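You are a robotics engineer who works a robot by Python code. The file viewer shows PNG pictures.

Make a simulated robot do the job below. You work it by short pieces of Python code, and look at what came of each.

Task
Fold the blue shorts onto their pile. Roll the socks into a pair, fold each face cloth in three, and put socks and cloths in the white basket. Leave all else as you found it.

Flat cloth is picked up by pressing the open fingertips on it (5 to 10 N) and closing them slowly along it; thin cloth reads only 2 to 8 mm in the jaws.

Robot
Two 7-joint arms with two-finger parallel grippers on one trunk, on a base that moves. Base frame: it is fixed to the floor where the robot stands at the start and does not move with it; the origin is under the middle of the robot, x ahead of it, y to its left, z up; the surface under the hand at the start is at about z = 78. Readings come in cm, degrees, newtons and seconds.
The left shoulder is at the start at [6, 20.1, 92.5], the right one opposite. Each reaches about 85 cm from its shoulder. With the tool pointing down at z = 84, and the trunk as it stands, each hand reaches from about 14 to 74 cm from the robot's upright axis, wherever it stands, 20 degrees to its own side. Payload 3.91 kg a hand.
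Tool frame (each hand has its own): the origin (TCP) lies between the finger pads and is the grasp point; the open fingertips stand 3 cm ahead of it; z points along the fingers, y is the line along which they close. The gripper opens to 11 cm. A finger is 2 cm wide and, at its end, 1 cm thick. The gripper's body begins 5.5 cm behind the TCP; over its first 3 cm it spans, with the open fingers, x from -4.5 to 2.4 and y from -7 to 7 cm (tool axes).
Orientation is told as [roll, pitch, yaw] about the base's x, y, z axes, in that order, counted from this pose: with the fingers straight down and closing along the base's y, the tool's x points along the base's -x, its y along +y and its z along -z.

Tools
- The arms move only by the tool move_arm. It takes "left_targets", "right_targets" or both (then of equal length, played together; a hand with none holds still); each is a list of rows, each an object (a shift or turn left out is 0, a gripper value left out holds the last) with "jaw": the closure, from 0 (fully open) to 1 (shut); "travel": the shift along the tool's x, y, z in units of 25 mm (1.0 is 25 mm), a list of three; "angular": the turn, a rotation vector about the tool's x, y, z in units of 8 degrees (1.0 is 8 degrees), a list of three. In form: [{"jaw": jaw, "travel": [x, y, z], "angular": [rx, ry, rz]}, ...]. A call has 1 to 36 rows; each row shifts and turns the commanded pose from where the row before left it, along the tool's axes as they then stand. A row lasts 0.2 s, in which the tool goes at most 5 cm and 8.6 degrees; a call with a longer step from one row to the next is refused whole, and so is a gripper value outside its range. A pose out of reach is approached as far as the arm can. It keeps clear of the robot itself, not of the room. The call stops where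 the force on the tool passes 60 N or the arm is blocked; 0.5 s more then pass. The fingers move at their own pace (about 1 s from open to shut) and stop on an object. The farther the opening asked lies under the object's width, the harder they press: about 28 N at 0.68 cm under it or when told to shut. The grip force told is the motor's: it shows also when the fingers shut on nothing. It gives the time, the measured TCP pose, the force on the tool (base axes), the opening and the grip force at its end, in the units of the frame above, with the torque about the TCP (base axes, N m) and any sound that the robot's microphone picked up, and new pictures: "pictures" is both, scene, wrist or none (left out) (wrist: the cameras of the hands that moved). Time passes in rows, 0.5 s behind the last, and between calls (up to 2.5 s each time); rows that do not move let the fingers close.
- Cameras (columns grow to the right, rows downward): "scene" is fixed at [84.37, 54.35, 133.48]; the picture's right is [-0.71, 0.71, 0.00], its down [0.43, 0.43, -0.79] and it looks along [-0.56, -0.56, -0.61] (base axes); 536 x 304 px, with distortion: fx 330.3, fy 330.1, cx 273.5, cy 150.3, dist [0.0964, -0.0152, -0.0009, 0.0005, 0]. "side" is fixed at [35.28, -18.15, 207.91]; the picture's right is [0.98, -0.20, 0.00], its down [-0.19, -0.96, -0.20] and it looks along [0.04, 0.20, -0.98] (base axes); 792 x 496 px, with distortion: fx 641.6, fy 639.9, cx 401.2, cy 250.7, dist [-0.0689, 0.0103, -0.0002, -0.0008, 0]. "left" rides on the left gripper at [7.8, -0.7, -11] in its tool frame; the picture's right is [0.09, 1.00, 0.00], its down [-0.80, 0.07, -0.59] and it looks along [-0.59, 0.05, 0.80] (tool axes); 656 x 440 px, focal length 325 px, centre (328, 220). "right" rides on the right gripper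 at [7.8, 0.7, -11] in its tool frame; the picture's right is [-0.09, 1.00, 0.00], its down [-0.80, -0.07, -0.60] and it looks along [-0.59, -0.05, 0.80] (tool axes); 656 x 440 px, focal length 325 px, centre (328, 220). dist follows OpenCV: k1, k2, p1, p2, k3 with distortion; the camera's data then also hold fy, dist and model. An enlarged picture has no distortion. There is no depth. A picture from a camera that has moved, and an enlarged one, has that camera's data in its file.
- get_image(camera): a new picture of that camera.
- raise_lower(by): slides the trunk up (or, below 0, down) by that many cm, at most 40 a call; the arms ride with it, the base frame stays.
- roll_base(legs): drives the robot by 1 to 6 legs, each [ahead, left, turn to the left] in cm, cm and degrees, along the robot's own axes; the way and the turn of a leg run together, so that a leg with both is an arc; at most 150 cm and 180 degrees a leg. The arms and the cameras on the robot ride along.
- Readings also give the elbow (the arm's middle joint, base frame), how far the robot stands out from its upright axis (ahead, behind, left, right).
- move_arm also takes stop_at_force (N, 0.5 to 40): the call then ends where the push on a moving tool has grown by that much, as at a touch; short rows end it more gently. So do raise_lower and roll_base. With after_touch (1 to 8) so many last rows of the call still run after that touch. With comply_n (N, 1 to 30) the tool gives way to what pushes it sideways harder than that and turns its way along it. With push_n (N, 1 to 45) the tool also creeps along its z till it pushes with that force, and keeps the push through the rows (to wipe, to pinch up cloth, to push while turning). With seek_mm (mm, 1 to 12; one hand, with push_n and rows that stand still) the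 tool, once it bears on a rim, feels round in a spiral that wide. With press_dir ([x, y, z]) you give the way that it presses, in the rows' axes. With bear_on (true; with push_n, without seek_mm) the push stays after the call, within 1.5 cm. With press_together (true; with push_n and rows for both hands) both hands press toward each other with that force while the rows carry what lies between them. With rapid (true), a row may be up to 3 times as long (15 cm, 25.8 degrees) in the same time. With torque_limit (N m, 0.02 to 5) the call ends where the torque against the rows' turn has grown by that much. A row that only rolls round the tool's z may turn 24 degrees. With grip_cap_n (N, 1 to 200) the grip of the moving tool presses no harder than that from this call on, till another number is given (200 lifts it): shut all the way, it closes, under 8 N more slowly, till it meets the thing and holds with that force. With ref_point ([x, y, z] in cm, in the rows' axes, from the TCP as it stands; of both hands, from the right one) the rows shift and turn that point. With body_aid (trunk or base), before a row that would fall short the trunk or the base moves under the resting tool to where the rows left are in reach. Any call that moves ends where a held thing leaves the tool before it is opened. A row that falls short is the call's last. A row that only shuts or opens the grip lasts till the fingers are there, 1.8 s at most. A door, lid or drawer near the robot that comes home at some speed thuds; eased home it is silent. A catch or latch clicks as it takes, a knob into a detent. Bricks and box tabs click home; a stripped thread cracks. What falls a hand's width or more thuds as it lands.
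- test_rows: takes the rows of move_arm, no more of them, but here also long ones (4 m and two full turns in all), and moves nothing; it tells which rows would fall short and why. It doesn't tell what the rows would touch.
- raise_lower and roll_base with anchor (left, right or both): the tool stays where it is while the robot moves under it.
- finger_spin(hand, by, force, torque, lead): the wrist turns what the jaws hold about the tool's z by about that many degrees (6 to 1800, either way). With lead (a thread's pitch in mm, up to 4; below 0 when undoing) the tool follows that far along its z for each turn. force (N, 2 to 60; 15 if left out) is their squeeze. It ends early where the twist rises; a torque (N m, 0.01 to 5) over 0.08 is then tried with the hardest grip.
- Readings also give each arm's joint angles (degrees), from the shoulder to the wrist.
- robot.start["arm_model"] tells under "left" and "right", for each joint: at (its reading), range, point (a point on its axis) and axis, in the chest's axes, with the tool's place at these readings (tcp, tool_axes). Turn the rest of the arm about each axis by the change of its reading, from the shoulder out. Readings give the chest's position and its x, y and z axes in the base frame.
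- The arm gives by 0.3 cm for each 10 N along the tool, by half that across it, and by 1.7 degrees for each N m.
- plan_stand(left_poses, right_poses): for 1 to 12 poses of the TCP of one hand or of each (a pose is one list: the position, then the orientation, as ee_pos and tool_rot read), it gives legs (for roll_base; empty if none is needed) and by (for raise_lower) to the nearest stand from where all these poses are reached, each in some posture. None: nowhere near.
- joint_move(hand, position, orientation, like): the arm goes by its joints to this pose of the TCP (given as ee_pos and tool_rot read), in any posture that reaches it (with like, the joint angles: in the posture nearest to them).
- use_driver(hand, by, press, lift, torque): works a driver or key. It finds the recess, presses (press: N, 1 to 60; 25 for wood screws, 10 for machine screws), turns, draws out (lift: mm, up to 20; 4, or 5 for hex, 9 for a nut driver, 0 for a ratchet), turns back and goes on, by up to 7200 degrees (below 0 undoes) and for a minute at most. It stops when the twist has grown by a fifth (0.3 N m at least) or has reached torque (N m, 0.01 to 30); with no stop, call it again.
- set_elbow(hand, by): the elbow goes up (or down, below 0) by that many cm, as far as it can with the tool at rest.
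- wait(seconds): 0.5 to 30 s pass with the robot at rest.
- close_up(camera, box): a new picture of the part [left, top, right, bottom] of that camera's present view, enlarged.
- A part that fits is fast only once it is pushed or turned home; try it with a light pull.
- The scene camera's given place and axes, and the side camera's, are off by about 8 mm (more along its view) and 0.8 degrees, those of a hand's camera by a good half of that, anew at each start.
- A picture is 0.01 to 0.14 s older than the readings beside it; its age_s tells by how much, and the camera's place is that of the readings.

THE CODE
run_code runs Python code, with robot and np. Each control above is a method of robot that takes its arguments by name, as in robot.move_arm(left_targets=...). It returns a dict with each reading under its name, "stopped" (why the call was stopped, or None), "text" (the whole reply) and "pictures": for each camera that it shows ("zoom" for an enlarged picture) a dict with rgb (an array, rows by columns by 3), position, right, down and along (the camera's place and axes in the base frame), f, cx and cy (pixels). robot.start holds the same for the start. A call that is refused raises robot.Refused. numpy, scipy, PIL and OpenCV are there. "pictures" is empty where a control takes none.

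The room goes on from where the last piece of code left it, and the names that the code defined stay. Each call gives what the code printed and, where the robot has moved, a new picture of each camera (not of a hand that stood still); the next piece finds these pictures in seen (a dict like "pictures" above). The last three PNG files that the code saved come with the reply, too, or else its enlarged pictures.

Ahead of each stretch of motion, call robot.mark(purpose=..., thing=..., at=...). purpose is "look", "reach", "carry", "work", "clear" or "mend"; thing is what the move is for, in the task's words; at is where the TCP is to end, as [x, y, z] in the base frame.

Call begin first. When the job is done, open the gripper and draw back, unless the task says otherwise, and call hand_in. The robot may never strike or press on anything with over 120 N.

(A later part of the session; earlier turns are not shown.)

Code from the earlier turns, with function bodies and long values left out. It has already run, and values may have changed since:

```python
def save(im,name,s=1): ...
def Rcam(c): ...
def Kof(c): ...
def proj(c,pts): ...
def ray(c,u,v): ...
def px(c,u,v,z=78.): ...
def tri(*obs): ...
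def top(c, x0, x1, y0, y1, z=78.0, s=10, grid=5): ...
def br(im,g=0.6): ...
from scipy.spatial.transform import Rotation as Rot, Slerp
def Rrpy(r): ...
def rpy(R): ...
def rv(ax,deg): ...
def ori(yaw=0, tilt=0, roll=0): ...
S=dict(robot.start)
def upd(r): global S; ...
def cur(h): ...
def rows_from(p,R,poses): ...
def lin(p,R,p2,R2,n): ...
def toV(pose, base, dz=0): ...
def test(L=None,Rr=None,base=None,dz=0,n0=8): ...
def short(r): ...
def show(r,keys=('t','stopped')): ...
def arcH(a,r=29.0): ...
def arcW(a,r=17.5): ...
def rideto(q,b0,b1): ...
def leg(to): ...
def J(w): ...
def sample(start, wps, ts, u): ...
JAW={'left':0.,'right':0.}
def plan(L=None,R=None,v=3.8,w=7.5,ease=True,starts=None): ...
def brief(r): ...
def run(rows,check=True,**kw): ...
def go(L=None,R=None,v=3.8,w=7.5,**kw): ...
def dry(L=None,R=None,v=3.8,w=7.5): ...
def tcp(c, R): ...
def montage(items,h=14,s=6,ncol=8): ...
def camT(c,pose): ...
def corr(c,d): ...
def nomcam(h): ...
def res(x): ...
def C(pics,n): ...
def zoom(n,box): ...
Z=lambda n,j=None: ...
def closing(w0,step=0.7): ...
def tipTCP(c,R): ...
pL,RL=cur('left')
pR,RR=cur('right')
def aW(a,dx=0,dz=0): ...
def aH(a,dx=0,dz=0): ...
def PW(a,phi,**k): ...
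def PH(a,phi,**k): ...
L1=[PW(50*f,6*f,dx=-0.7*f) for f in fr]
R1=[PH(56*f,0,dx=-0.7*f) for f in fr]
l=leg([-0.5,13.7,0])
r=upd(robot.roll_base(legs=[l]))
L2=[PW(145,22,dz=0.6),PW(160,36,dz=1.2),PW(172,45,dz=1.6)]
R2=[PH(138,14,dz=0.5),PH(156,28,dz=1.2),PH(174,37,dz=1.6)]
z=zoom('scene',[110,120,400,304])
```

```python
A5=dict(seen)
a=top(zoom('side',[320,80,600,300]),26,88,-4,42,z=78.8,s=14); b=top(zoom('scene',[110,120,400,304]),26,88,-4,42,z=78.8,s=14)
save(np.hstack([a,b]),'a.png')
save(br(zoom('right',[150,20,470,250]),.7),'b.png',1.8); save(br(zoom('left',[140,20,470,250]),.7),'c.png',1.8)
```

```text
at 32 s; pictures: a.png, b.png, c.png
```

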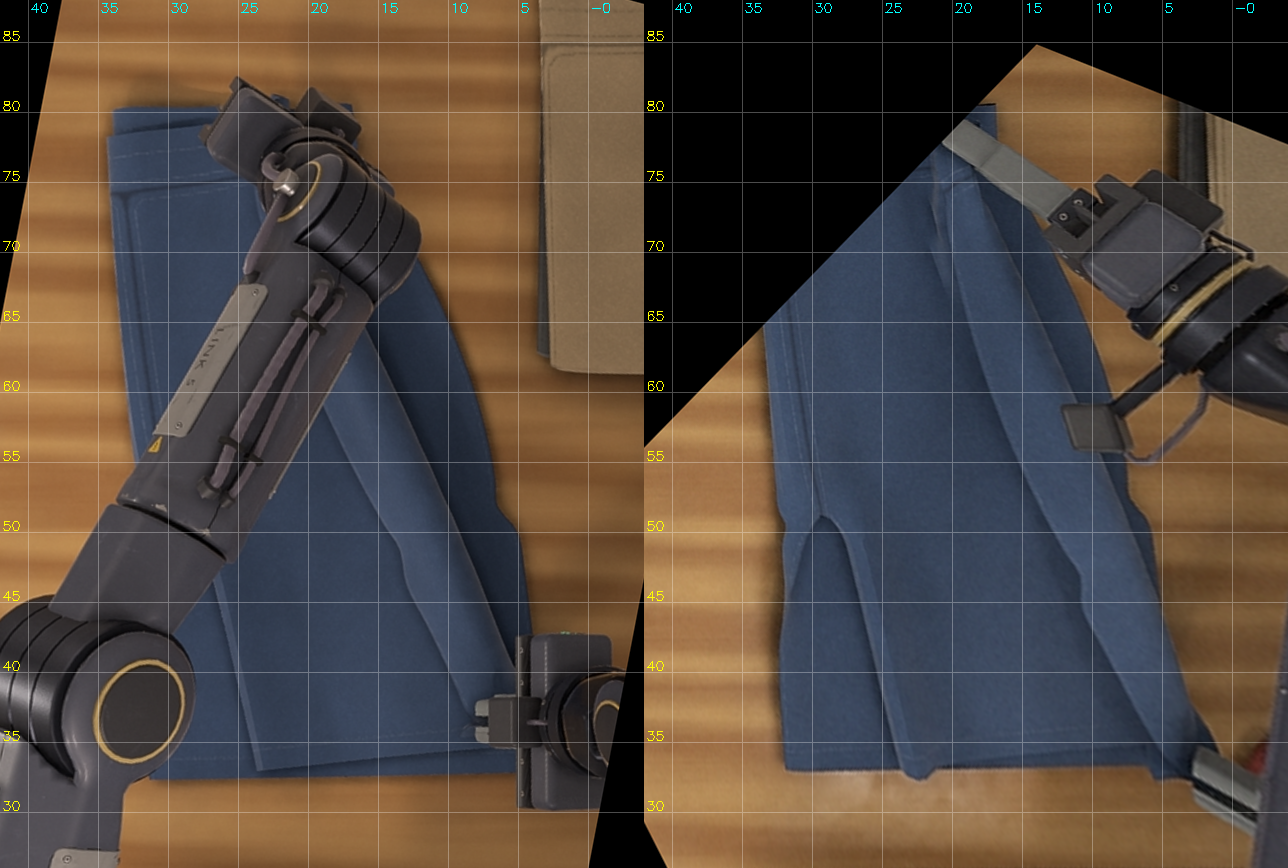

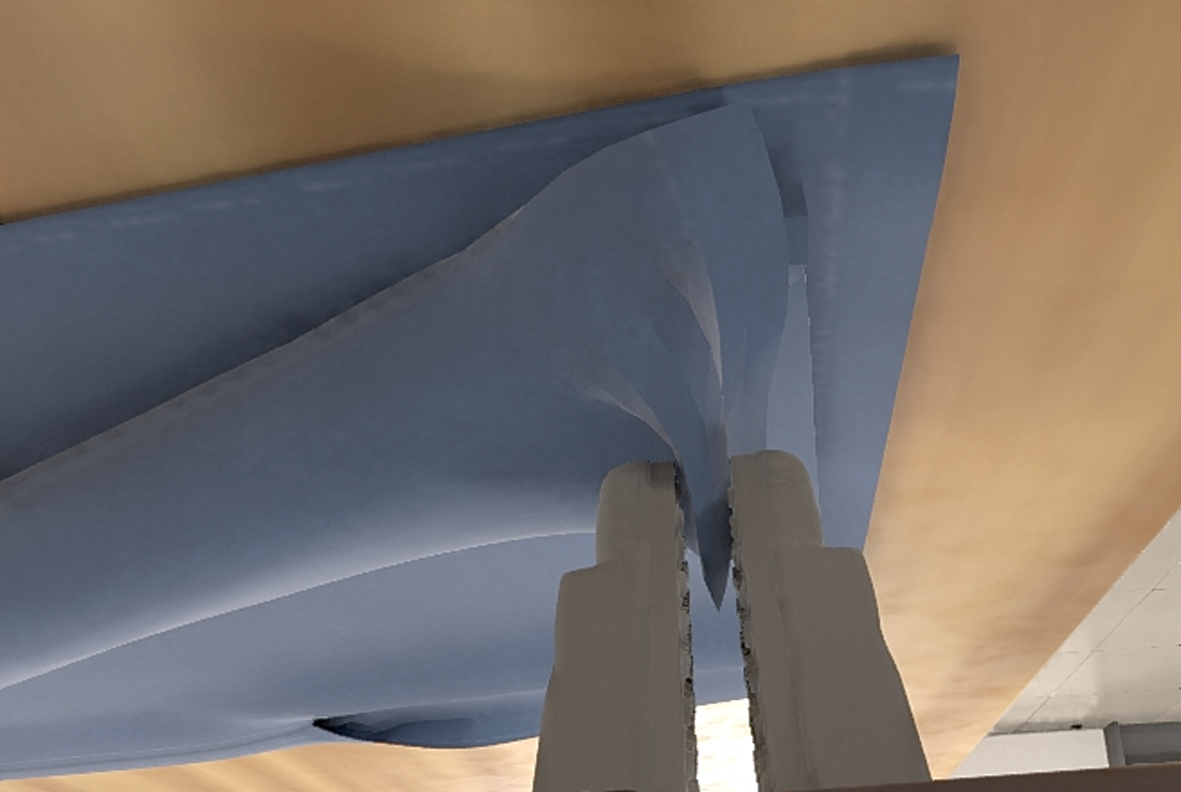

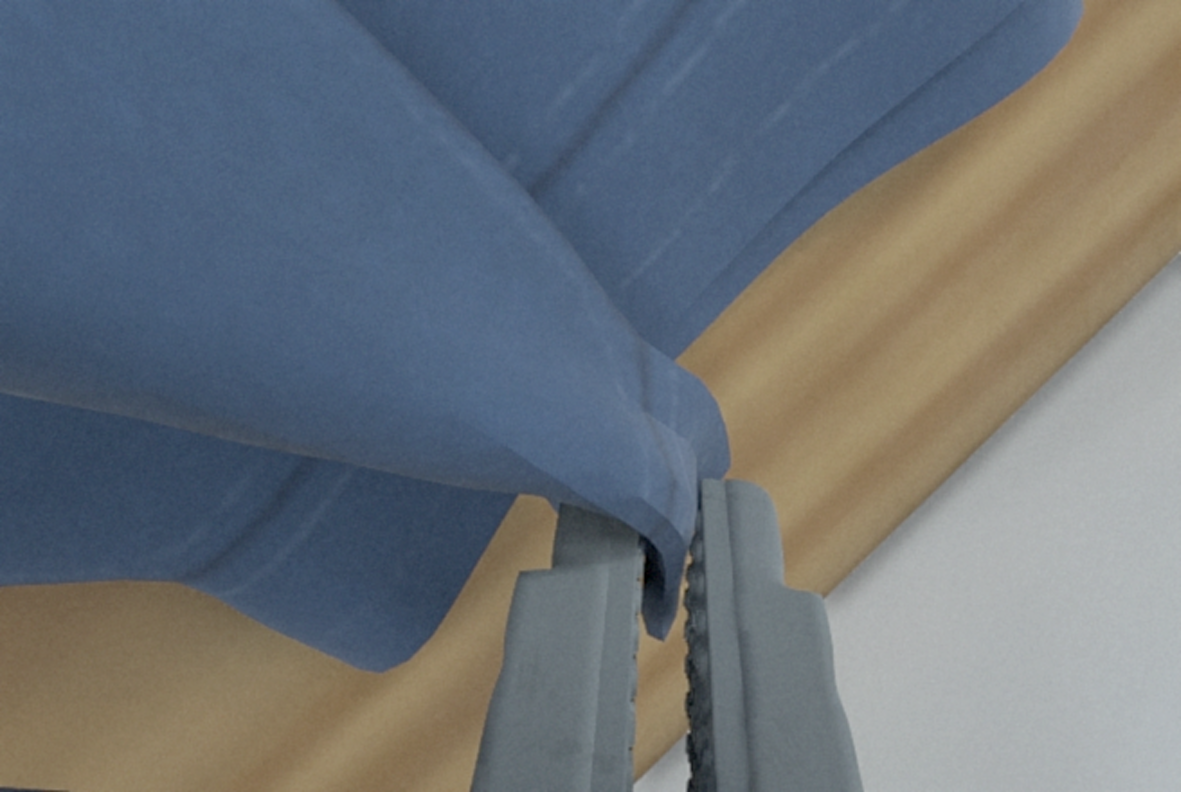

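```python
def QW(y,h,phi,x=78.2): R=rv([1,0,0],phi)@RL; return (tipTCP([x,y,78.8+h],R),R,1.)
def QH(y,h,phi,x=35.8): R=rv([1,0,0],phi)@RR; return (tipTCP([x,y,78.8+h],R),R,1.)
for b in ([-0.83,13.81,-0.2],[0,18,0],[0,22,0],[0,26,0],[-1,26,-8],[-1,22,-8]):
  for phiA,phiE in((20,45),(20,30),(35,45)):
    L=[QW(21.5,4,phiE),QW(26,9,phiE*.8),QW(31,12.5,phiA),QW(36.5,14,phiA),QW(31,9.5,phiA),QW(26,5,phiE*.8),QW(21,1.5,phiE)]
    R=[QH(6,4,37),QH(14,14,37),QH(23,23,37),QH(33,27,37),QH(24,18,37),QH(14,8.5,37),QH(5,1.5,37)]
    L=[L[0]]+sum([lin(*L[i][:2],*L[i+1][:2],3) for i in range(6)],[]); R=[R[0]]+sum([lin(*R[i][:2],*R[i+1][:2],3) for i in range(6)],[])
    print(b,phiA,phiE,short(test(L,R,base=b,n0=3)))
```

```text
[-0.83, 13.81, -0.2] 20 45 OK
[-0.83, 13.81, -0.2] 20 30 OK
[-0.83, 13.81, -0.2] 35 45 OK
[0, 18, 0] 20 45 left hand would fall short: row 21 (row 21: joint 4 at its end (1 is at the shoulder); short by 0.5 cm and 1.0 degrees; the last pose is in reach with the trunk moved by -5.0 cm
[0, 18, 0] 20 30 OK
[0, 18, 0] 35 45 left hand would fall short: row 21 (row 21: joint 4 at its end (1 is at the shoulder); short by 0.5 cm and 1.0 degrees; the last pose is in reach with the trunk moved by -5.0 cm
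[0, 22, 0] 20 45 left hand would fall short: row 2, 3, 21 (row 2: joint 4 at its end (1 is at the shoulder); short by 2.0 cm and 0.0 degrees
[0, 22, 0] 20 30 OK
[0, 22, 0] 35 45 left hand would fall short: row 2, 3, 21 (row 2: joint 4 at its end (1 is at the shoulder); short by 2.0 cm and 0.0 degrees
[0, 26, 0] 20 45 left hand would fall short: row 1, 2, 3, 21 (row 1: joint 4 at its end (1 is at the shoulder); short by 1.1 cm and 0.0 degrees
[0, 26, 0] 20 30 left hand would fall short: row 2, 3, 21 (row 2: joint 4 at its end (1 is at the shoulder); short by 1.1 cm and 1.0 degrees
[0, 26, 0] 35 45 left hand would fall short: row 1, 2, 3, 21 (row 1: joint 4 at its end (1 is at the shoulder); short by 1.1 cm and 0.0 degrees
[-1, 26, -8] 20 45 left hand would fall short: row 2, 3, 21 (row 2: joint 4 at its end (1 is at the shoulder); short by 0.6 cm and 2.0 degrees
[-1, 26, -8] 20 30 OK
[-1, 26, -8] 35 45 left hand would fall short: row 2, 3, 21 (row 2: joint 4 at its end (1 is at the shoulder); short by 0.6 cm and 2.0 degrees
[-1, 22, -8] 20 45 OK
[-1, 22, -8] 20 30 OK
[-1, 22, -8] 35 45 OK
at 32 s; pictures: scene, side
```

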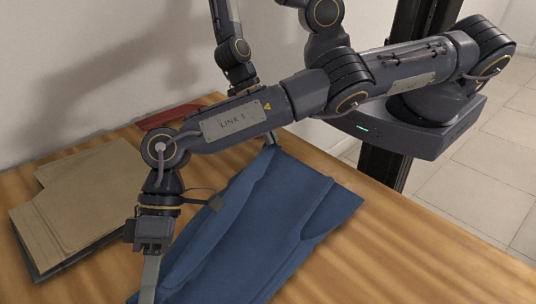

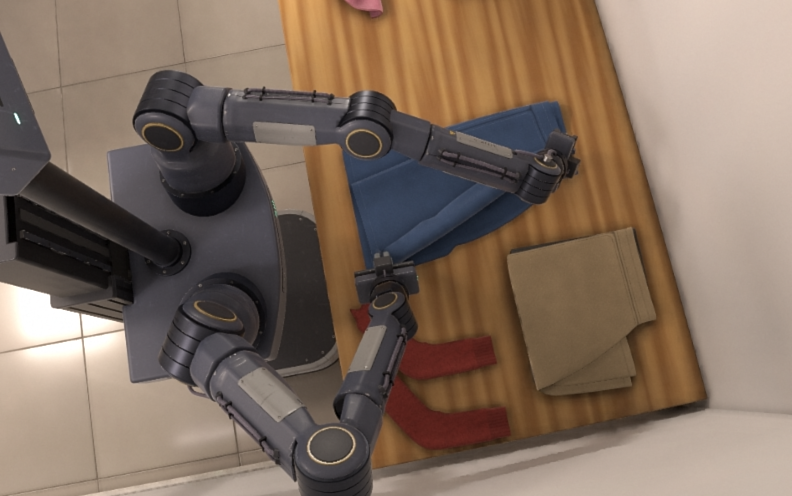

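```python
robot.mark(purpose='mend',thing='blue shorts, top leg landed too far right',at=[35.8,31,108])
L=[QW(27,8.5,38),QW(32,12,32),QW(37,13.5,28)]
R=[QH(15,14,37),QH(25,23,37),QH(34.5,26.5,37)]
go(L,R,v=3)
z=zoom('scene',[110,120,400,304]); save(z,'b.png',2)
save(zoom('side',[320,80,600,300]),'a.png',1.5)
```

```text
t 35.5 stopped None
  left [76.47, 36.76, 94.71] [28.1, -23.0, -33.9] F [0.2, -0.9, -1.6] w 0.63 g 6.1 elb [35.7, 40.8, 118.7]
  right [35.69, 32.91, 107.48] [-0.4, -36.9, 90.4] F [1.3, 0.7, -0.8] w 0.53 g 3.2 elb [24.9, -7.5, 132.9]
   left joints allow a turn about the tool's z of: [170.0, -160.0]
   right joints allow a turn about the tool's z of: [250.0, -170.0]
   robot x, y, heading: [-0.83, 13.81, -0.2]
at 36 s; pictures: scene, right, left, side, b.png, a.png
```

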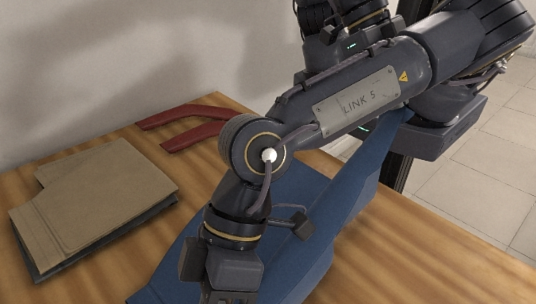

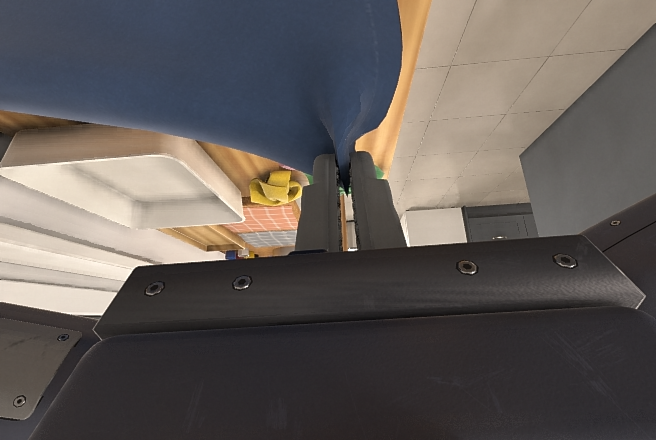

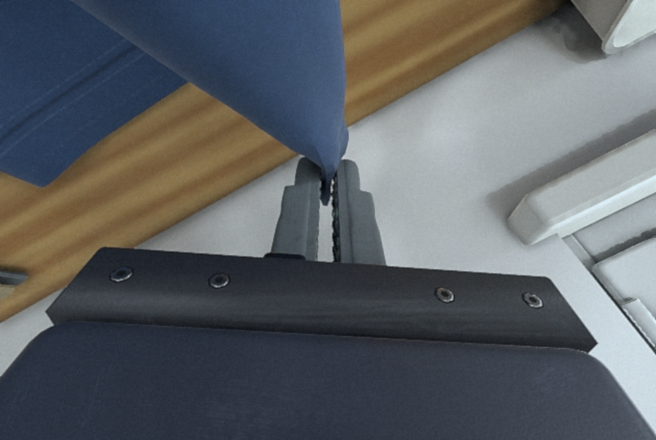

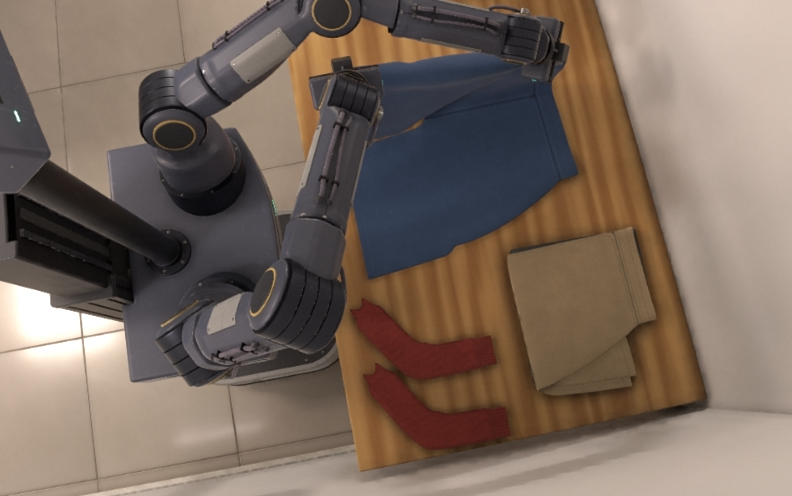

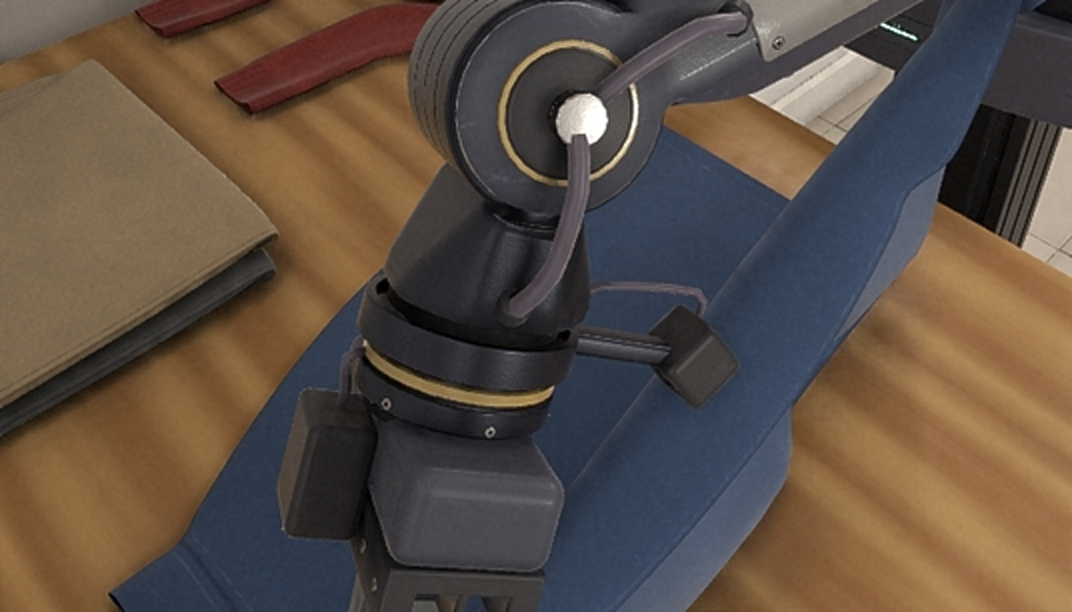

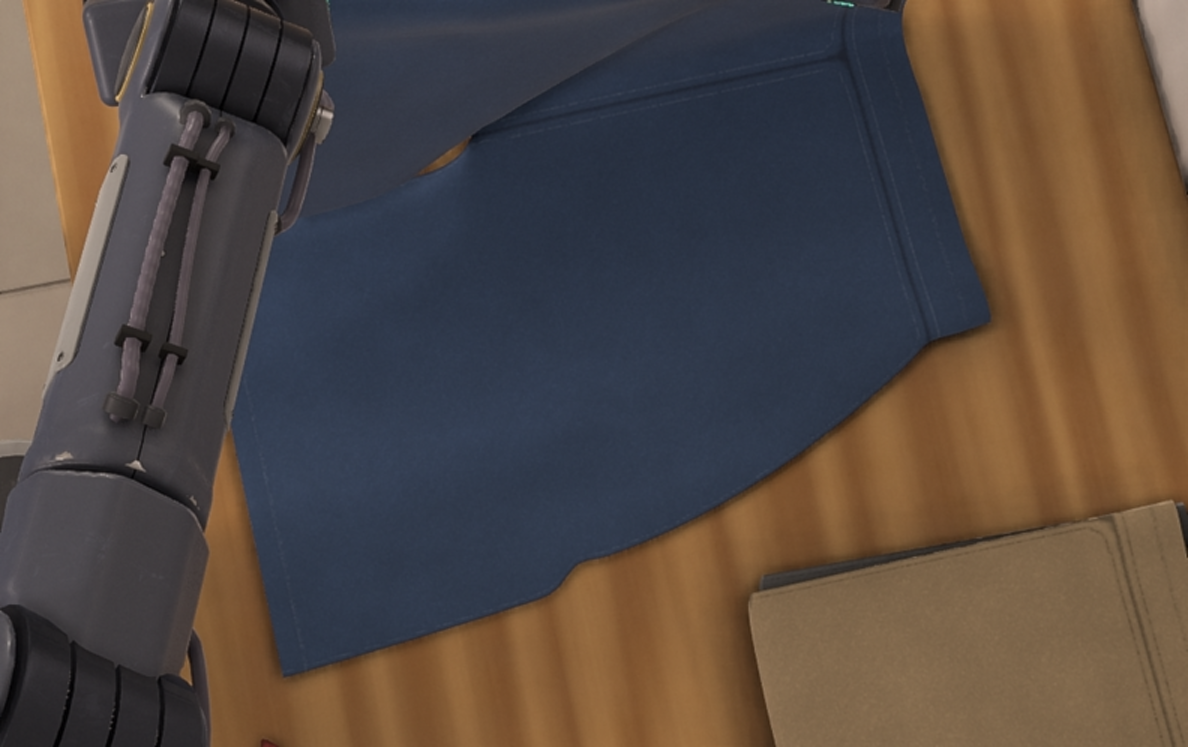

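```python
robot.mark(purpose='work',thing='blue shorts, lay left leg on right leg',at=[35.8,5,83])
L=[QW(33,12.3,32),QW(28,8.2,38),QW(24.5,4.9,43),QW(22.5,2.8,45)]
R=[QH(28.5,21.6,37),QH(19,12.6,37),QH(12,6,37),QH(8,2.8,37)]
go(L,R,v=2.6)
def two(x0,x1,y0,y1,z,s,sb=[320,80,600,300],cb=[110,120,400,304]):
    return np.hstack([top(zoom('side',sb),x0,x1,y0,y1,z=z,s=s),top(zoom('scene',cb),x0,x1,y0,y1,z=z,s=s)])
save(two(26,88,-4,42,78.8,14),'a.png')
```

```text
t 40.5 stopped None
  left [76.53, 21.0, 83.69] [42.9, -12.5, -38.6] F [-1.5, -2.3, -1.4] w 0.66 g 6.7 elb [37.9, 24.8, 107.4]
  right [35.89, 6.04, 84.03] [-0.8, -37.3, 90.7] F [3.7, 2.4, 0.0] w 0.63 g 6.3 elb [26.4, -26.6, 122.4]
   left joints allow a turn about the tool's z of: [180.0, -160.0]
   right joints allow a turn about the tool's z of: [330.0, -140.0]
   robot x, y, heading: [-0.83, 13.81, -0.1]
at 41 s; pictures: scene, right, left, side, a.png
```

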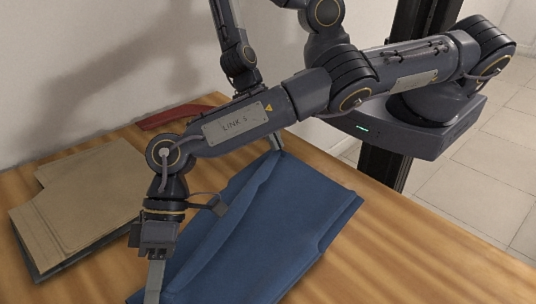

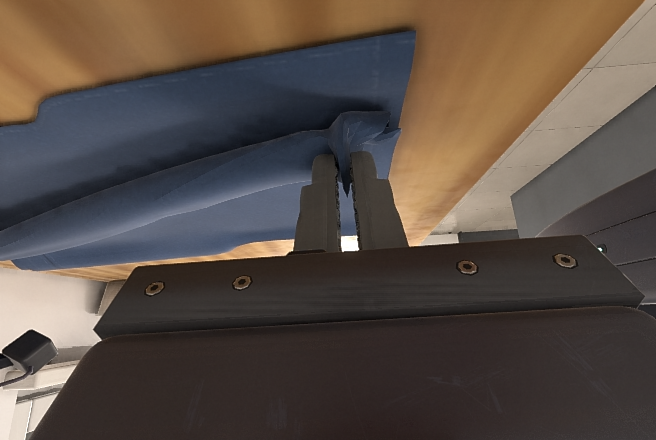

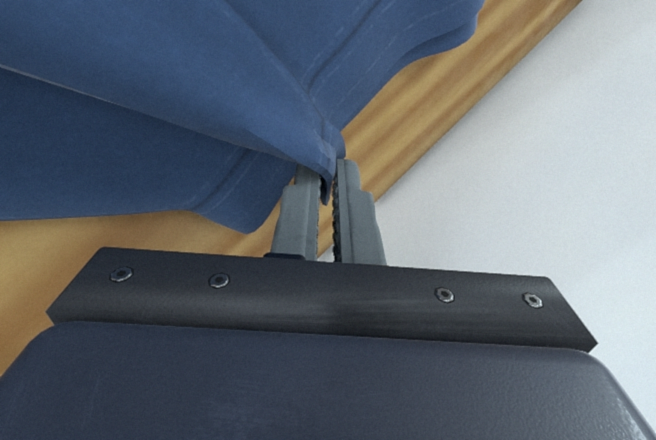

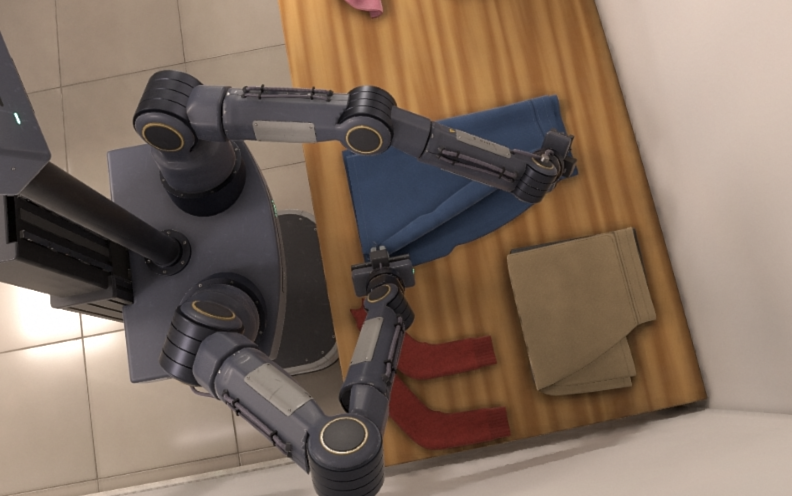

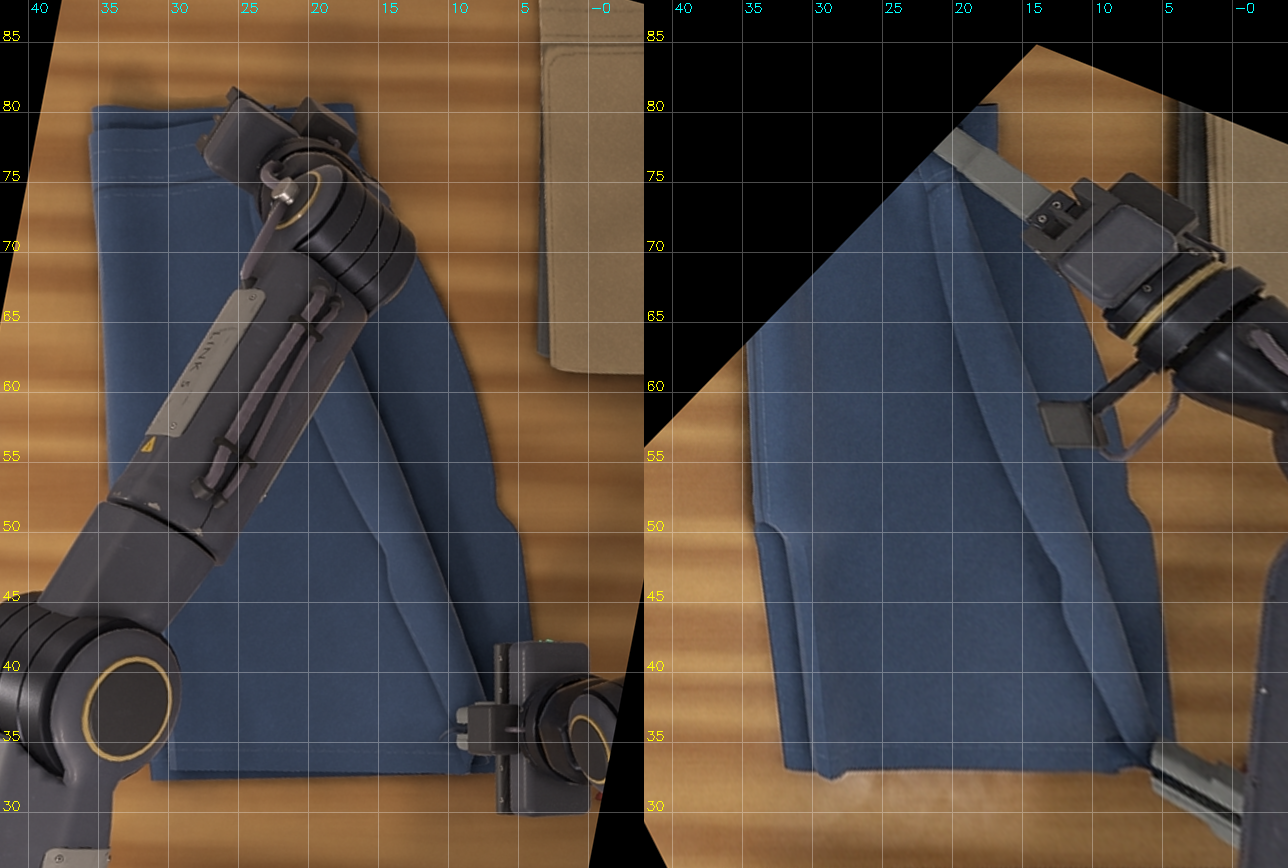

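```python
go([QW(21.5,1.8,45)],[QH(6.5,1.7,37)],v=1.2)
robot.mark(purpose='clear',thing='blue shorts',at=[60,30,96])
r=run({'left':Z(2,J(3.5)),'right':Z(2,J(3.5))})
pl,Rl=cur('left'); pr,Rr_=cur('right')
L=[(pl+[-2,-3,3.5],Rl,J(4)),([66,24,95],ori(-55,12),J(5))]
R=[(pr+[0,-3,3.5],Rr_,J(4)),([42,0,96],ori(45,10),J(5))]
go(L,R)
save(two(26,88,-4,42,78.8,14),'a.png')
```

```text
t 41.9 stopped None
  left [76.57, 20.14, 82.75] [42.7, -12.8, -38.4] F [-2.1, -2.6, -1.4] w 0.66 g 7.2 elb [37.7, 23.9, 105.7]
  right [35.8, 4.76, 82.89] [-0.5, -37.6, 90.0] F [5.1, 2.6, 1.1] w 0.63 g 6.1 elb [26.1, -27.7, 121.3]
   left joints allow a turn about the tool's z of: [180.0, -160.0]
   right joints allow a turn about the tool's z of: [330.0, -140.0]
   robot x, y, heading: [-0.83, 13.81, -0.1]
t 44.3 stopped None
  left [76.5, 20.29, 82.78] [42.8, -12.8, -38.4] F [2.0, -1.0, -1.0] w 3.53 g 0.3 elb [37.7, 24.1, 106.1]
  right [35.78, 4.93, 82.83] [0.0, -37.1, 89.8] F [0.3, 0.5, 0.3] w 3.53 g 0.1 elb [26.4, -27.3, 121.5]
   left joints allow a turn about the tool's z of: [180.0, -160.0]
   right joints allow a turn about the tool's z of: [330.0, -140.0]
   robot x, y, heading: [-0.83, 13.81, -0.2]
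t 45.4 stopped stopped in row 3 (right hand): the arm was blocked; the commanded pose is now the measured one
  left [75.12, 17.94, 85.5] [42.7, -12.6, -38.8] F [1.4, -0.7, -1.9] w 4.17 g 0.0 elb [37.3, 23.5, 109.4]
  right [35.68, 2.6, 85.54] [0.0, -37.1, 89.5] F [0.2, 0.2, 0.5] w 4.13 g 0.1 elb [23.0, -29.1, 123.1]
   left joints allow a turn about the tool's z of: [180.0, -160.0]
   right joints allow a turn about the tool's z of: [330.0, -130.0]
   the right forearm leant on something, up to 30 N
   robot x, y, heading: [-0.82, 13.8, -0.2]
   stops so far: 1
   stopped in row 3 (right hand): the arm was blocked; the commanded pose is now the measured one
at 46 s; pictures: scene, right, left, side, a.png
```

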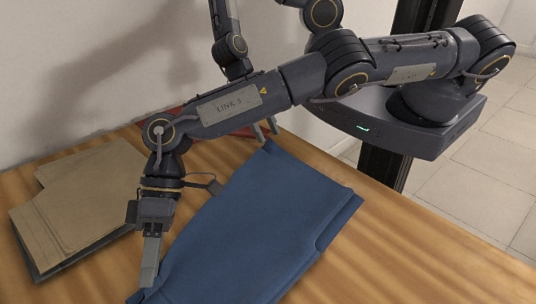

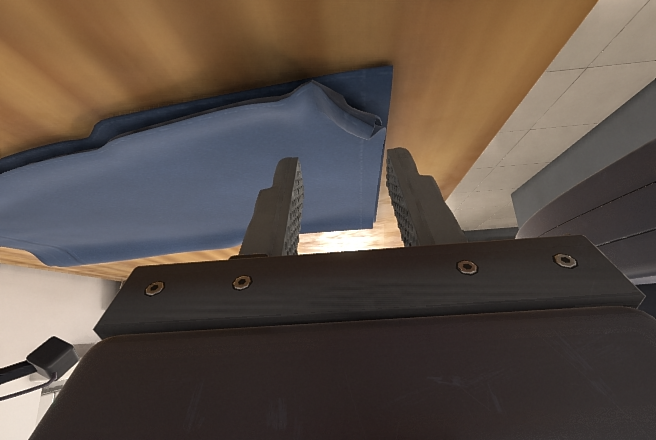

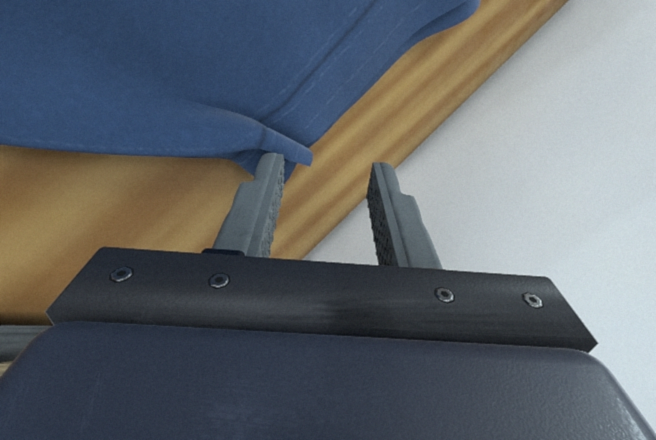

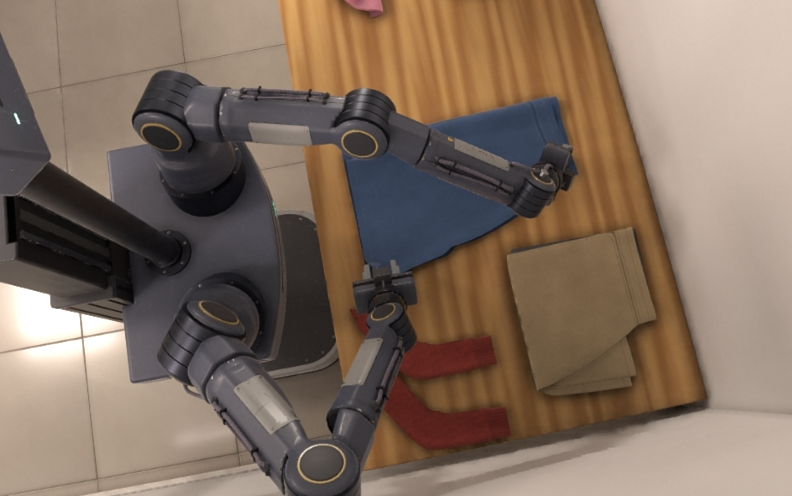

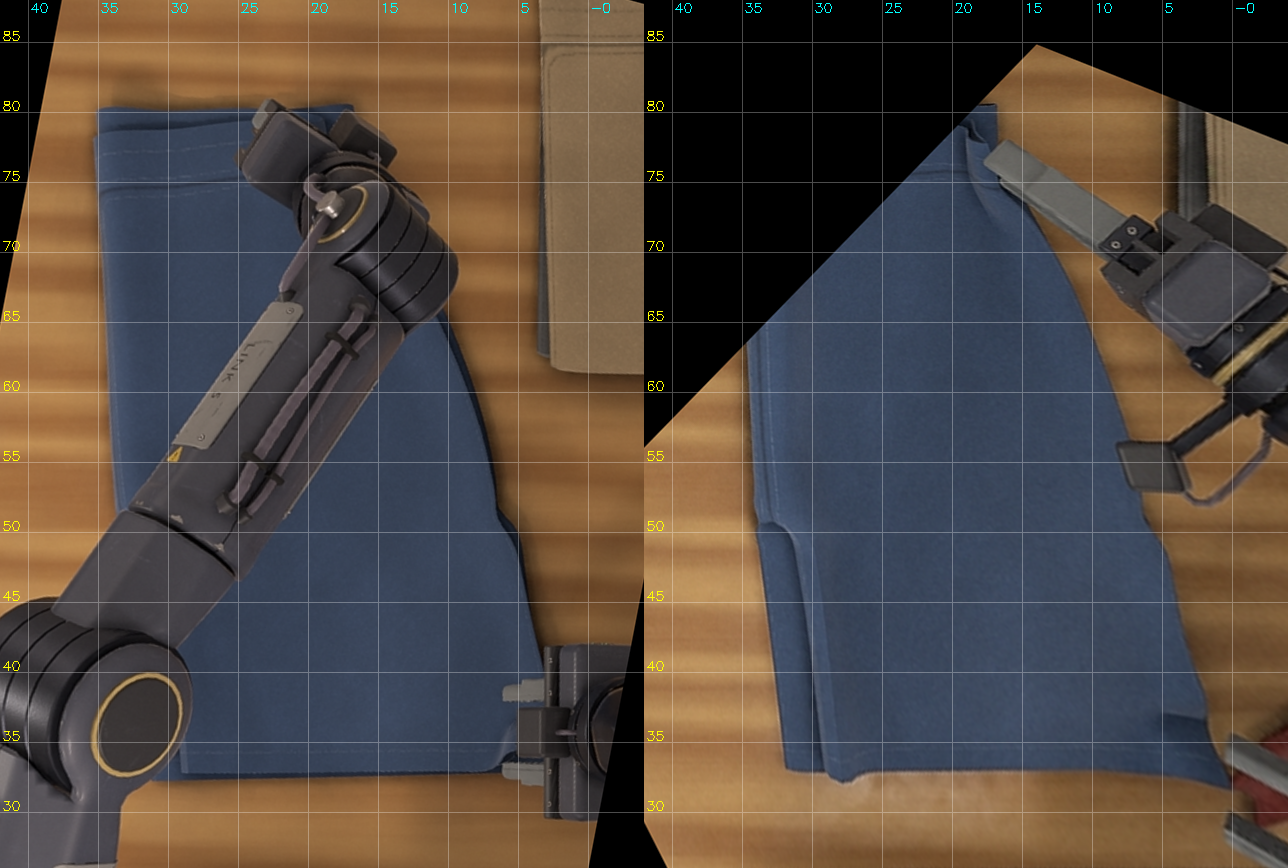

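```python
AM=robot.start['arm_model']
print(S['right_joint angles'],S['left_joint angles'],S['stands out'],S['chest position'])
def fk(h,q,chest=None):
    m=AM[h]; R=np.eye(3); t=np.zeros(3); pts=[];axs=[]
    for i in range(7):
        p=R@np.array(m['point'][i])+t; a=R@np.array(m['axis'][i]); a/=np.linalg.norm(a); pts.append(p); axs.append(a)
        Ri=Rot.from_rotvec(a*np.radians(q[i]-m['at'][i])).as_matrix(); R=Ri@R; t=Ri@(t-p)+p
    p=R@np.array(m['tcp'])+t; Rt=R@np.array(m['tool_axes']).T
    cp,cR=chest if chest is not None else chest_now()
    return cp+cR@p,cR@Rt,np.array(pts)@cR.T+cp,np.array(axs)@cR.T
def chest_now(): return np.array(S['chest position']),np.array(S['chest axes'])
def chest_at(b,z=None): return np.array([b[0],b[1],z or S['chest position'][2]]),rv([0,0,1],b[2]) if abs(b[2])>1e-9 else np.eye(3)
for h in('left','right'):
    p,R,pts,_=fk(h,S[h+'_joint angles']); print(np.round(p,1),S[h+'_ee_pos'],np.round(rpy(R),1),np.round(pts[3],1),S[h+'_elbow'])
def track(h,q,poses,chest=None,kn=0.0,qn=None,W=None,sub=3):
    q=np.array(q,float); out=[]; rg=np.array(AM[h]['range']); W=np.ones(7) if W is None else np.array(W,float)
    qn=np.array(AM[h]['at']) if qn is None else np.array(qn,float)
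    for P_ in poses:
        for it in range(12):
            p,R,pts,axs=fk(h,q,chest)
            e=np.r_[(np.array(P_[0])-p)/100,Rot.from_matrix(P_[1]@R.T).as_rotvec()]
            Jm=np.vstack([np.cross(axs,(p-pts)/100).T,axs.T]); Jw=Jm/W
            Ji=Jw.T@np.linalg.inv(Jw@Jw.T+1e-5*np.eye(6)); dq=(Ji@e)/W
            if it==0 and kn: dq+=((np.eye(7)-Ji@Jw)@(kn*np.radians(qn-q)*W))/W
            m=np.abs(dq).max(); dq*=min(1,0.08/max(m,1e-9))
            q=np.clip(q+np.degrees(dq),rg[:,0],rg[:,1])
            if it>0 and np.abs(e).max()<2e-4: break
        p,R,pts,axs=fk(h,q,chest); out.append((q.copy(),pts[3],np.linalg.norm(p-P_[0])))
    return out
# replay the right arm
q0=[-39.1,73.3,21.2,84.2,-45.7,50.4,-20.2]
b0=[-2.04,53.7,-15.9]; b1=[-0.83,13.8,-0.2]
def seg(st,wps,n): return sample((st[0],st[1],0),wps,np.arange(len(wps)+1.),np.arange(1,n+1)/n*len(wps))
for kn in(0,0.02,0.05,0.15):
    o=track('right',q0,seg((pR,RR),R1,12),chest_at(b0),kn); e1=o[-1][1]
    s=rideto(R1[-1],b0,b1); R2=[PH(138,14,dz=0.5),PH(156,28,dz=1.2),PH(174,37,dz=1.6)]
    o=track('right',o[-1][0],seg(s,R2,12),chest_at(b1),kn); e2=o[-1][1]
    R3=[QH(15,14,37),QH(25,23,37),QH(34.5,26.5,37)]
    o=track('right',o[-1][0],seg(R2[-1],R3,14),chest_at(b1),kn); e3=o[-1][1]
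    o=track('right',o[-1][0],seg(R3[-1],[QH(19,12.6,37),QH(8,2.8,37)],16),chest_at(b1),kn); e4=o[-1][1]
    print(kn,*[np.round(e,1) for e in(e1,e2,e3,e4)],np.round(o[-1][0]))
print('seen [16.1 26.4 133.3] [24.8 -27.3 123.4] [24.9 -7.5 132.9] [26.4 -26.6 122.4]')
```

```text
[40.4, 43.8, 39.3, 124.4, -23.9, 23.5, -76.6] [-18.9, 89.7, 5.0, 25.6, -71.5, 61.6, 13.5] [79.0, 29.0, 29.0, 51.0] [-0.41, 13.63, 105.42]
[75.1 18.3 86. ] [75.12, 17.94, 85.5] [ 42.8 -13.  -38.5] [ 37.4  23.6 109.5] [37.3, 23.5, 109.4]
[35.7  2.7 85.8] [35.68, 2.6, 85.54] [ -0.3 -36.9  90. ] [ 23.3 -29.1 123.3] [23.0, -29.1, 123.1]
0 [ 16.3  26.3 133.2] [ 24.7 -27.5 123. ] [ 25.1  -7.8 132.6] [ 26.4 -26.6 122. ] [ 32.  48.  34. 123. -27.  18. -71.]
0.02 [ 16.3  26.3 133.1] [ 24.7 -27.8 122.7] [ 26.   -8.3 131.8] [ 26.2 -28.  120.5] [ 35.  50.  39. 123. -38.  20. -62.]
0.05 [ 16.4  26.2 133.1] [ 24.6 -28.1 122.3] [ 27.   -8.9 131. ] [ 25.9 -29.1 119.2] [ 38.  52.  43. 123. -45.  22. -55.]
0.15 [ 16.4  26.2 133.1] [ 24.5 -28.9 121.4] [ 28.   -9.3 130. ] [ 25.7 -30.  117.9] [ 40.  54.  46. 123. -51.  24. -50.]
seen [16.1 26.4 133.3] [24.8 -27.3 123.4] [24.9 -7.5 132.9] [26.4 -26.6 122.4]
at 46 s; pictures: none, as the robot has not moved
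```

```python
WALL=-35.4
def poses_of(h,rows,st=None):
    p,R=st if st is not None else cur(h); out=[]
    for q in rows:
        p=p+R@np.array(q.get('travel',[0,0,0]))*2.5; R=R@Rot.from_rotvec(np.radians(np.array(q.get('angular',[0,0,0]))*8)).as_matrix(); out.append((p,R))
    return out
def handpts(h,p,R):
    sg=-1 if h=='left' else 1
    b=[[x,y,z] for x in(-4.5,2.4) for y in(-7,7) for z in(-5.5,-8.5)]
    c=[[7.8+x,.7*sg+y,-11+z] for x in(-1.5,2.6) for y in(-2,2) for z in(-2.6,1.5)]
    return np.array(b+c,float)@R.T+p
def clearance(h,poses,q=None,chest=None,verbose=True):
    o=track(h,S[h+'_joint angles'] if q is None else q,poses,chest); wall=99;tab=99;err=0;lim=999
    rg=np.array(AM[h]['range'])
    for (qq,e,er),P_ in zip(o,poses):
        pts=fk(h,qq,chest)[2]; hp=handpts(h,P_[0],P_[1])
        wall=min(wall,e[1]-6.3-WALL,pts[5][1]-6-WALL,hp[:,1].min()-WALL); tab=min(tab,hp[:,2].min()-78,pts[5][2]-6-78,e[2]-6.3-78); err=max(err,er)
        lim=min(lim,np.min(np.minimum(qq-rg[:,0],rg[:,1]-qq)))
    if verbose: print('  %s wall %.1f table %.1f err %.1f jointroom %.0f q %s elb %s'%(h,wall,tab,err,lim,np.round(o[-1][0]),np.round(o[-1][1],1)))
    return wall,tab,o[-1][0]
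def run(rows,check=True,minwall=1.2,mintab=0.8,**kw):
    n=len(next(iter(rows.values())))
    moving=any(np.abs(q.get('travel',[0])).max()>0 or np.abs(q.get('angular',[0])).max()>0 for x in rows.values() for q in x)
    if check and moving:
        t=robot.test_rows(**{h+'_targets':x[:36] for h,x in rows.items()})
        if not t['text'].startswith('every'): print('NOT RUN:',t['text']); raise RuntimeError('reach')
        for h,x in rows.items():
            w_,t_,_=clearance(h,poses_of(h,x),verbose=False)
            if w_<minwall or t_<mintab: clearance(h,poses_of(h,x)); raise RuntimeError('clearance')
    for i in range(0,n,36):
        r=upd(robot.move_arm(**{h+'_targets':x[i:i+36] for h,x in rows.items()},**kw))
        if r['stopped']: break
    for h,x in rows.items():
        for q in x:
            if 'jaw' in q: JAW[h]=q['jaw']
        if r['stopped'] and JAW[h]<0.99: JAW[h]=J(S[h+'_width'])
    brief(r); return r
def brief(r):
    print('t',r.get('t'),'stopped',r.get('stopped'))
    for h in('left','right'):
        if h+'_ee_pos' in r: print(' ',h,r[h+'_ee_pos'],r[h+'_tool_rot'],'F',r.get(h+'_wrist_force'),'w',r.get(h+'_width'),'g',r.get(h+'_gripper_force'),'elb',r.get(h+'_elbow'))
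    for l in r['text'].split('\n'):
        k=l.split(':')[0]
        if not(k.startswith(('left_','right_')) or 'joints allow' in k or k in('t','chest position','chest axes','stands out','trunk travel left (down, up)')): print('  ',l)
def dry(L=None,R=None,v=3.8,w=7.5):
    rows=plan(L,R,v,w); n=len(next(iter(rows.values())))
    t=robot.test_rows(**{h+'_targets':x[:36] for h,x in rows.items()}); print(n,'rows',t['text'])
    for h,x in rows.items(): clearance(h,poses_of(h,x))
JAW['left']=J(4.17);JAW['right']=J(4.13)
robot.mark(purpose='mend',thing='right elbow away from the wall',at=S['right_ee_pos'])
r=upd(robot.set_elbow(hand='right',by=6)); brief(r); print(S['right_joint angles'])
```

```text
t 47.3 stopped None
  left [75.09, 17.97, 85.39] [42.7, -12.6, -38.8] F [1.9, -1.0, -1.1] w 4.17 g 0.0 elb [37.3, 23.5, 109.3]
  right [35.67, 2.63, 85.49] [0.0, -37.1, 89.6] F [0.5, 0.5, 0.2] w 4.13 g 0.0 elb [24.5, -21.7, 128.7]
   robot x, y, heading: [-0.83, 13.81, -0.2]
   stops so far: 1
[18.1, 36.9, 12.0, 124.3, 24.9, 23.5, -121.4]
at 47 s; pictures: scene, side
```

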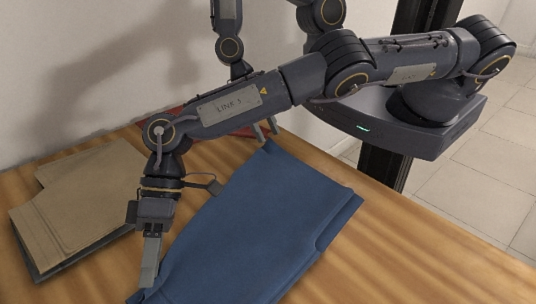

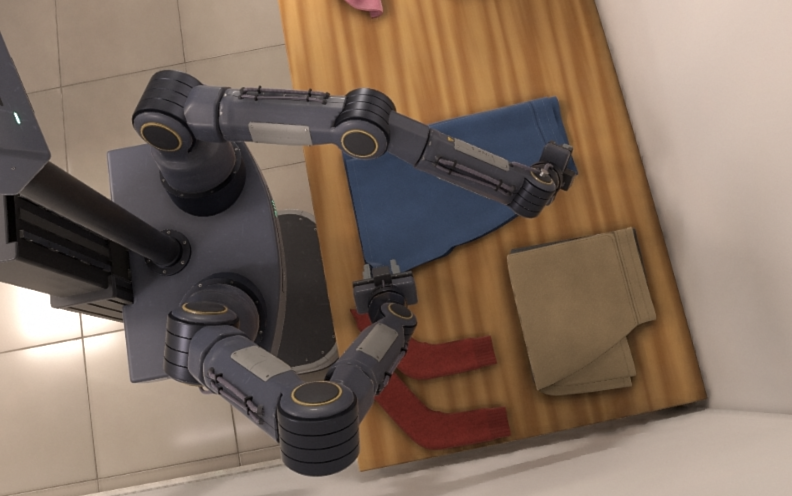

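```python
def fwd(yaw,th): return rv([0,1,0],-th)@ori(yaw,0)
def TP(c,R,j=None): return (tipTCP(c,R),R,j)
def path(h,wps,st=None,v=3.8):
    st=st if st is not None else cur(h)
    rows=plan(**{'L' if h=='left' else 'R':wps},v=v,starts={h:(st[0],st[1],0)})[h]; return poses_of(h,rows,st)
bN=S['robot x, y, heading']
for h,yaw,y0,y1 in(('left',-90,32.5,0.7),('right',-90,9.6,-22.2),('right',90,9.6,-22.2)):
    print(h,yaw)
    pl,Rl=cur(h)
    mid=([66,25,94],ori(-60,10)) if h=='left' else ([43,5,96],ori(20 if yaw<0 else 90,10))
    w1=[mid,TP([54.5,y0,84],ori(yaw)),TP([54.5,y0,78.6],ori(yaw))]
    _,_,q=clearance(h,path(h,w1))
    w2=[TP([55,y0,95],fwd(yaw,10)),TP([68,y0-10,108.5],fwd(yaw,45))]
    _,_,q=clearance(h,path(h,w2,w1[-1]),q)
    for b in([-0.3,2,0],):
        s=rideto(w2[-1],bN,b)
        w3=[TP([85.5,y1,108],fwd(yaw,75))]
        _,_,q2=clearance(h,path(h,w3,s),q,chest_at(b))
        w4=[TP([74,y1,95],fwd(yaw,62)),TP([62,y1,83.5],fwd(yaw,50))]
        _,_,q3=clearance(h,path(h,w4,w3[-1]),q2,chest_at(b))
        w5=[TP([55,y1,90],fwd(yaw,45))]
        clearance(h,path(h,w5,w4[-1]),q3,chest_at(b))
```

```text
left -90
  left wall 39.8 table 8.1 err 0.0 jointroom 26 q [ 18.  60.  29.  82. -57.  58. -54.] elb [ 33.1  48.1 118.5]
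Traceback (most recent call last):
  File "code28", line 15, in <module>
    _,_,q=clearance(h,path(h,w2,w1[-1]),q)
                      ~~~~^^^^^^^^^^^^^
  File "code28", line 6, in path
    rows=plan(**{'L' if h=='left' else 'R':wps},v=v,starts={h:(st[0],st[1],0)})[h]; return poses_of(h,rows,st)
                                                                                           ~~~~~~~~^^^^^^^^^^^
  File "code27", line 4, in poses_of
    p,R=st if st is not None else cur(h); out=[]
    ^^^
ValueError: too many values to unpack (expected 2)
at 47 s; pictures: none, as the robot has not moved
```

```python
def path(h,wps,st=None,v=3.8):
    st=tuple(st[:2]) if st is not None else cur(h)
    rows=plan(**{'L' if h=='left' else 'R':wps},v=v,starts={h:(st[0],st[1],0)})[h]; return poses_of(h,rows,st)
for h,yaw,y0,y1 in(('left',-90,32.5,0.7),('right',-90,9.6,-22.2),('right',90,9.6,-22.2)):
    print(h,yaw)
    mid=([66,25,94],ori(-60,10)) if h=='left' else ([43,5,96],ori(20 if yaw<0 else 90,10))
    w1=[mid,TP([54.5,y0,84],ori(yaw)),TP([54.5,y0,78.6],ori(yaw))]
    _,_,q=clearance(h,path(h,w1))
    w2=[TP([55,y0,95],fwd(yaw,10)),TP([68,y0-10,108.5],fwd(yaw,45))]
    _,_,q=clearance(h,path(h,w2,w1[-1]),q)
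    for b in([-0.3,2,0],):
        s=rideto(w2[-1],bN,b)
        w3=[TP([85.5,y1,108],fwd(yaw,75))]
        _,_,q2=clearance(h,path(h,w3,s),q,chest_at(b))
        w4=[TP([74,y1,95],fwd(yaw,62)),TP([62,y1,83.5],fwd(yaw,50))]
        _,_,q3=clearance(h,path(h,w4,w3[-1]),q2,chest_at(b))
        w5=[TP([55,y1,90],fwd(yaw,45))]
        clearance(h,path(h,w5,w4[-1]),q3,chest_at(b))
```

```text
left -90
  left wall 39.8 table 8.1 err 0.0 jointroom 26 q [ 18.  60.  29.  82. -57.  58. -54.] elb [ 33.1  48.1 118.5]
  left wall 51.9 table 11.0 err 0.0 jointroom 51 q [ -1.  41.  33.  76. -75.  50. -35.] elb [ 27.6  42.2 129.5]
  left wall 30.1 table 25.4 err 0.0 jointroom 35 q [ -16.   73.   19.   37. -110.   32.  -10.] elb [ 36.5  17.  118. ]
  left wall 30.1 table 5.6 err 0.0 jointroom 39 q [ -12.   65.   18.   94. -125.   48.   30.] elb [ 35.6  20.9 120.9]
  left wall 30.1 table 6.9 err 0.0 jointroom 41 q [ -15.   52.   22.  106. -110.   51.   24.] elb [ 31.2  22.8 127.4]
right -90
  right wall 8.2 table 9.1 err 0.0 jointroom 26 q [-45.  80. -57.  75.  46.  57.  81.] elb [ 28.8  13.7 119.3]
  right wall 29.0 table 11.0 err 0.0 jointroom 40 q [-52.  52. -70.  79.  45.  34.  67.] elb [ 21.7   6.3 132.2]
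  right wall 3.8 table 25.4 err 0.0 jointroom 52 q [ 1. 55.  1. 54. 45. -6. 25.] elb [ 33.2 -25.3 123.5]
  right wall -5.8 table 5.6 err 0.0 jointroom 46 q [ 22.  49.  17. 106.  24. -30.  36.] elb [ 29.2 -34.9 123. ]
  right wall -5.5 table 6.9 err 0.0 jointroom 33 q [ 15.  31.  12. 119.  40. -22.  30.] elb [ 22.1 -32.5 131.2]
right 90
  right wall 9.9 table 9.1 err 0.0 jointroom 29 q [-25.  65. -15.  75.  -7.  47. -67.] elb [ 33.3   0.8 123.2]
  right wall 23.0 table 11.0 err 0.0 jointroom 55 q [-32.  36. -26.  79. -21.  28. -68.] elb [ 22.3  -6.1 134.8]
  right wall 2.8 table 25.4 err 0.0 jointroom 52 q [ -7.  56. -18.  54. -23.  -4. -73.] elb [ 33.4 -21.5 124.4]
  right wall 2.8 table 5.6 err 0.0 jointroom 46 q [-15.  53. -31. 106. -15. -27. -77.] elb [ 31.6 -18.9 127. ]
  right wall 2.8 table 6.9 err 0.0 jointroom 33 q [-23.  35. -36. 119. -17. -17. -79.] elb [ 23.5 -20.5 134. ]
at 47 s; pictures: none, as the robot has not moved
```

```python
robot.mark(purpose='reach',thing='blue shorts, middle of both side edges',at=[54.5,32.5,81.7])
pl,Rl=cur('left'); pr,Rr_=cur('right')
L=[(pl+[-3,0.5,5],rv([1,0,0],-8)@Rl,J(4.5)),([63,27,93],ori(-70,6),J(6)),TP([54.5,32.3,84],ori(-90),J(6.5))]
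R=[(pr+[2,1,4.5],ori(90,28),J(4.5)),([47,7,92],ori(90,10),J(6)),TP([54.5,9.8,84],ori(90),J(6.5))]
dry(L,R); go(L,R)
save(two(26,88,-4,42,78.8,14),'a.png')
save(np.hstack([top(C(seen,'left'),42,68,18,42,z=78.8,s=24,grid=2),top(C(seen,'right'),42,68,0,24,z=78.8,s=24,grid=2)]),'b.png')
```

```text
13 rows every row is in reach
  left wall 39.4 table 8.4 err 0.0 jointroom 32 q [ 17.  54.  32.  82. -52.  63. -56.] elb [ 31.5  48.1 121.5]
  right wall 9.6 table 11.3 err 0.0 jointroom 29 q [-29.  60. -19.  75.  -3.  53. -69.] elb [ 31.1   1.  126.2]
t 51.3 stopped None
  left [54.53, 32.3, 86.9] [0.2, -0.4, -89.6] F [0.0, 0.2, -0.1] w 6.54 g 0.0 elb [31.3, 48.1, 121.8]
  right [54.45, 9.79, 87.03] [0.0, 0.1, 90.2] F [0.1, 0.0, 0.1] w 6.51 g 0.1 elb [30.8, 0.9, 126.3]
   robot x, y, heading: [-0.83, 13.81, -0.2]
   stops so far: 1
at 51 s; pictures: scene, right, left, side, a.png, b.png
```

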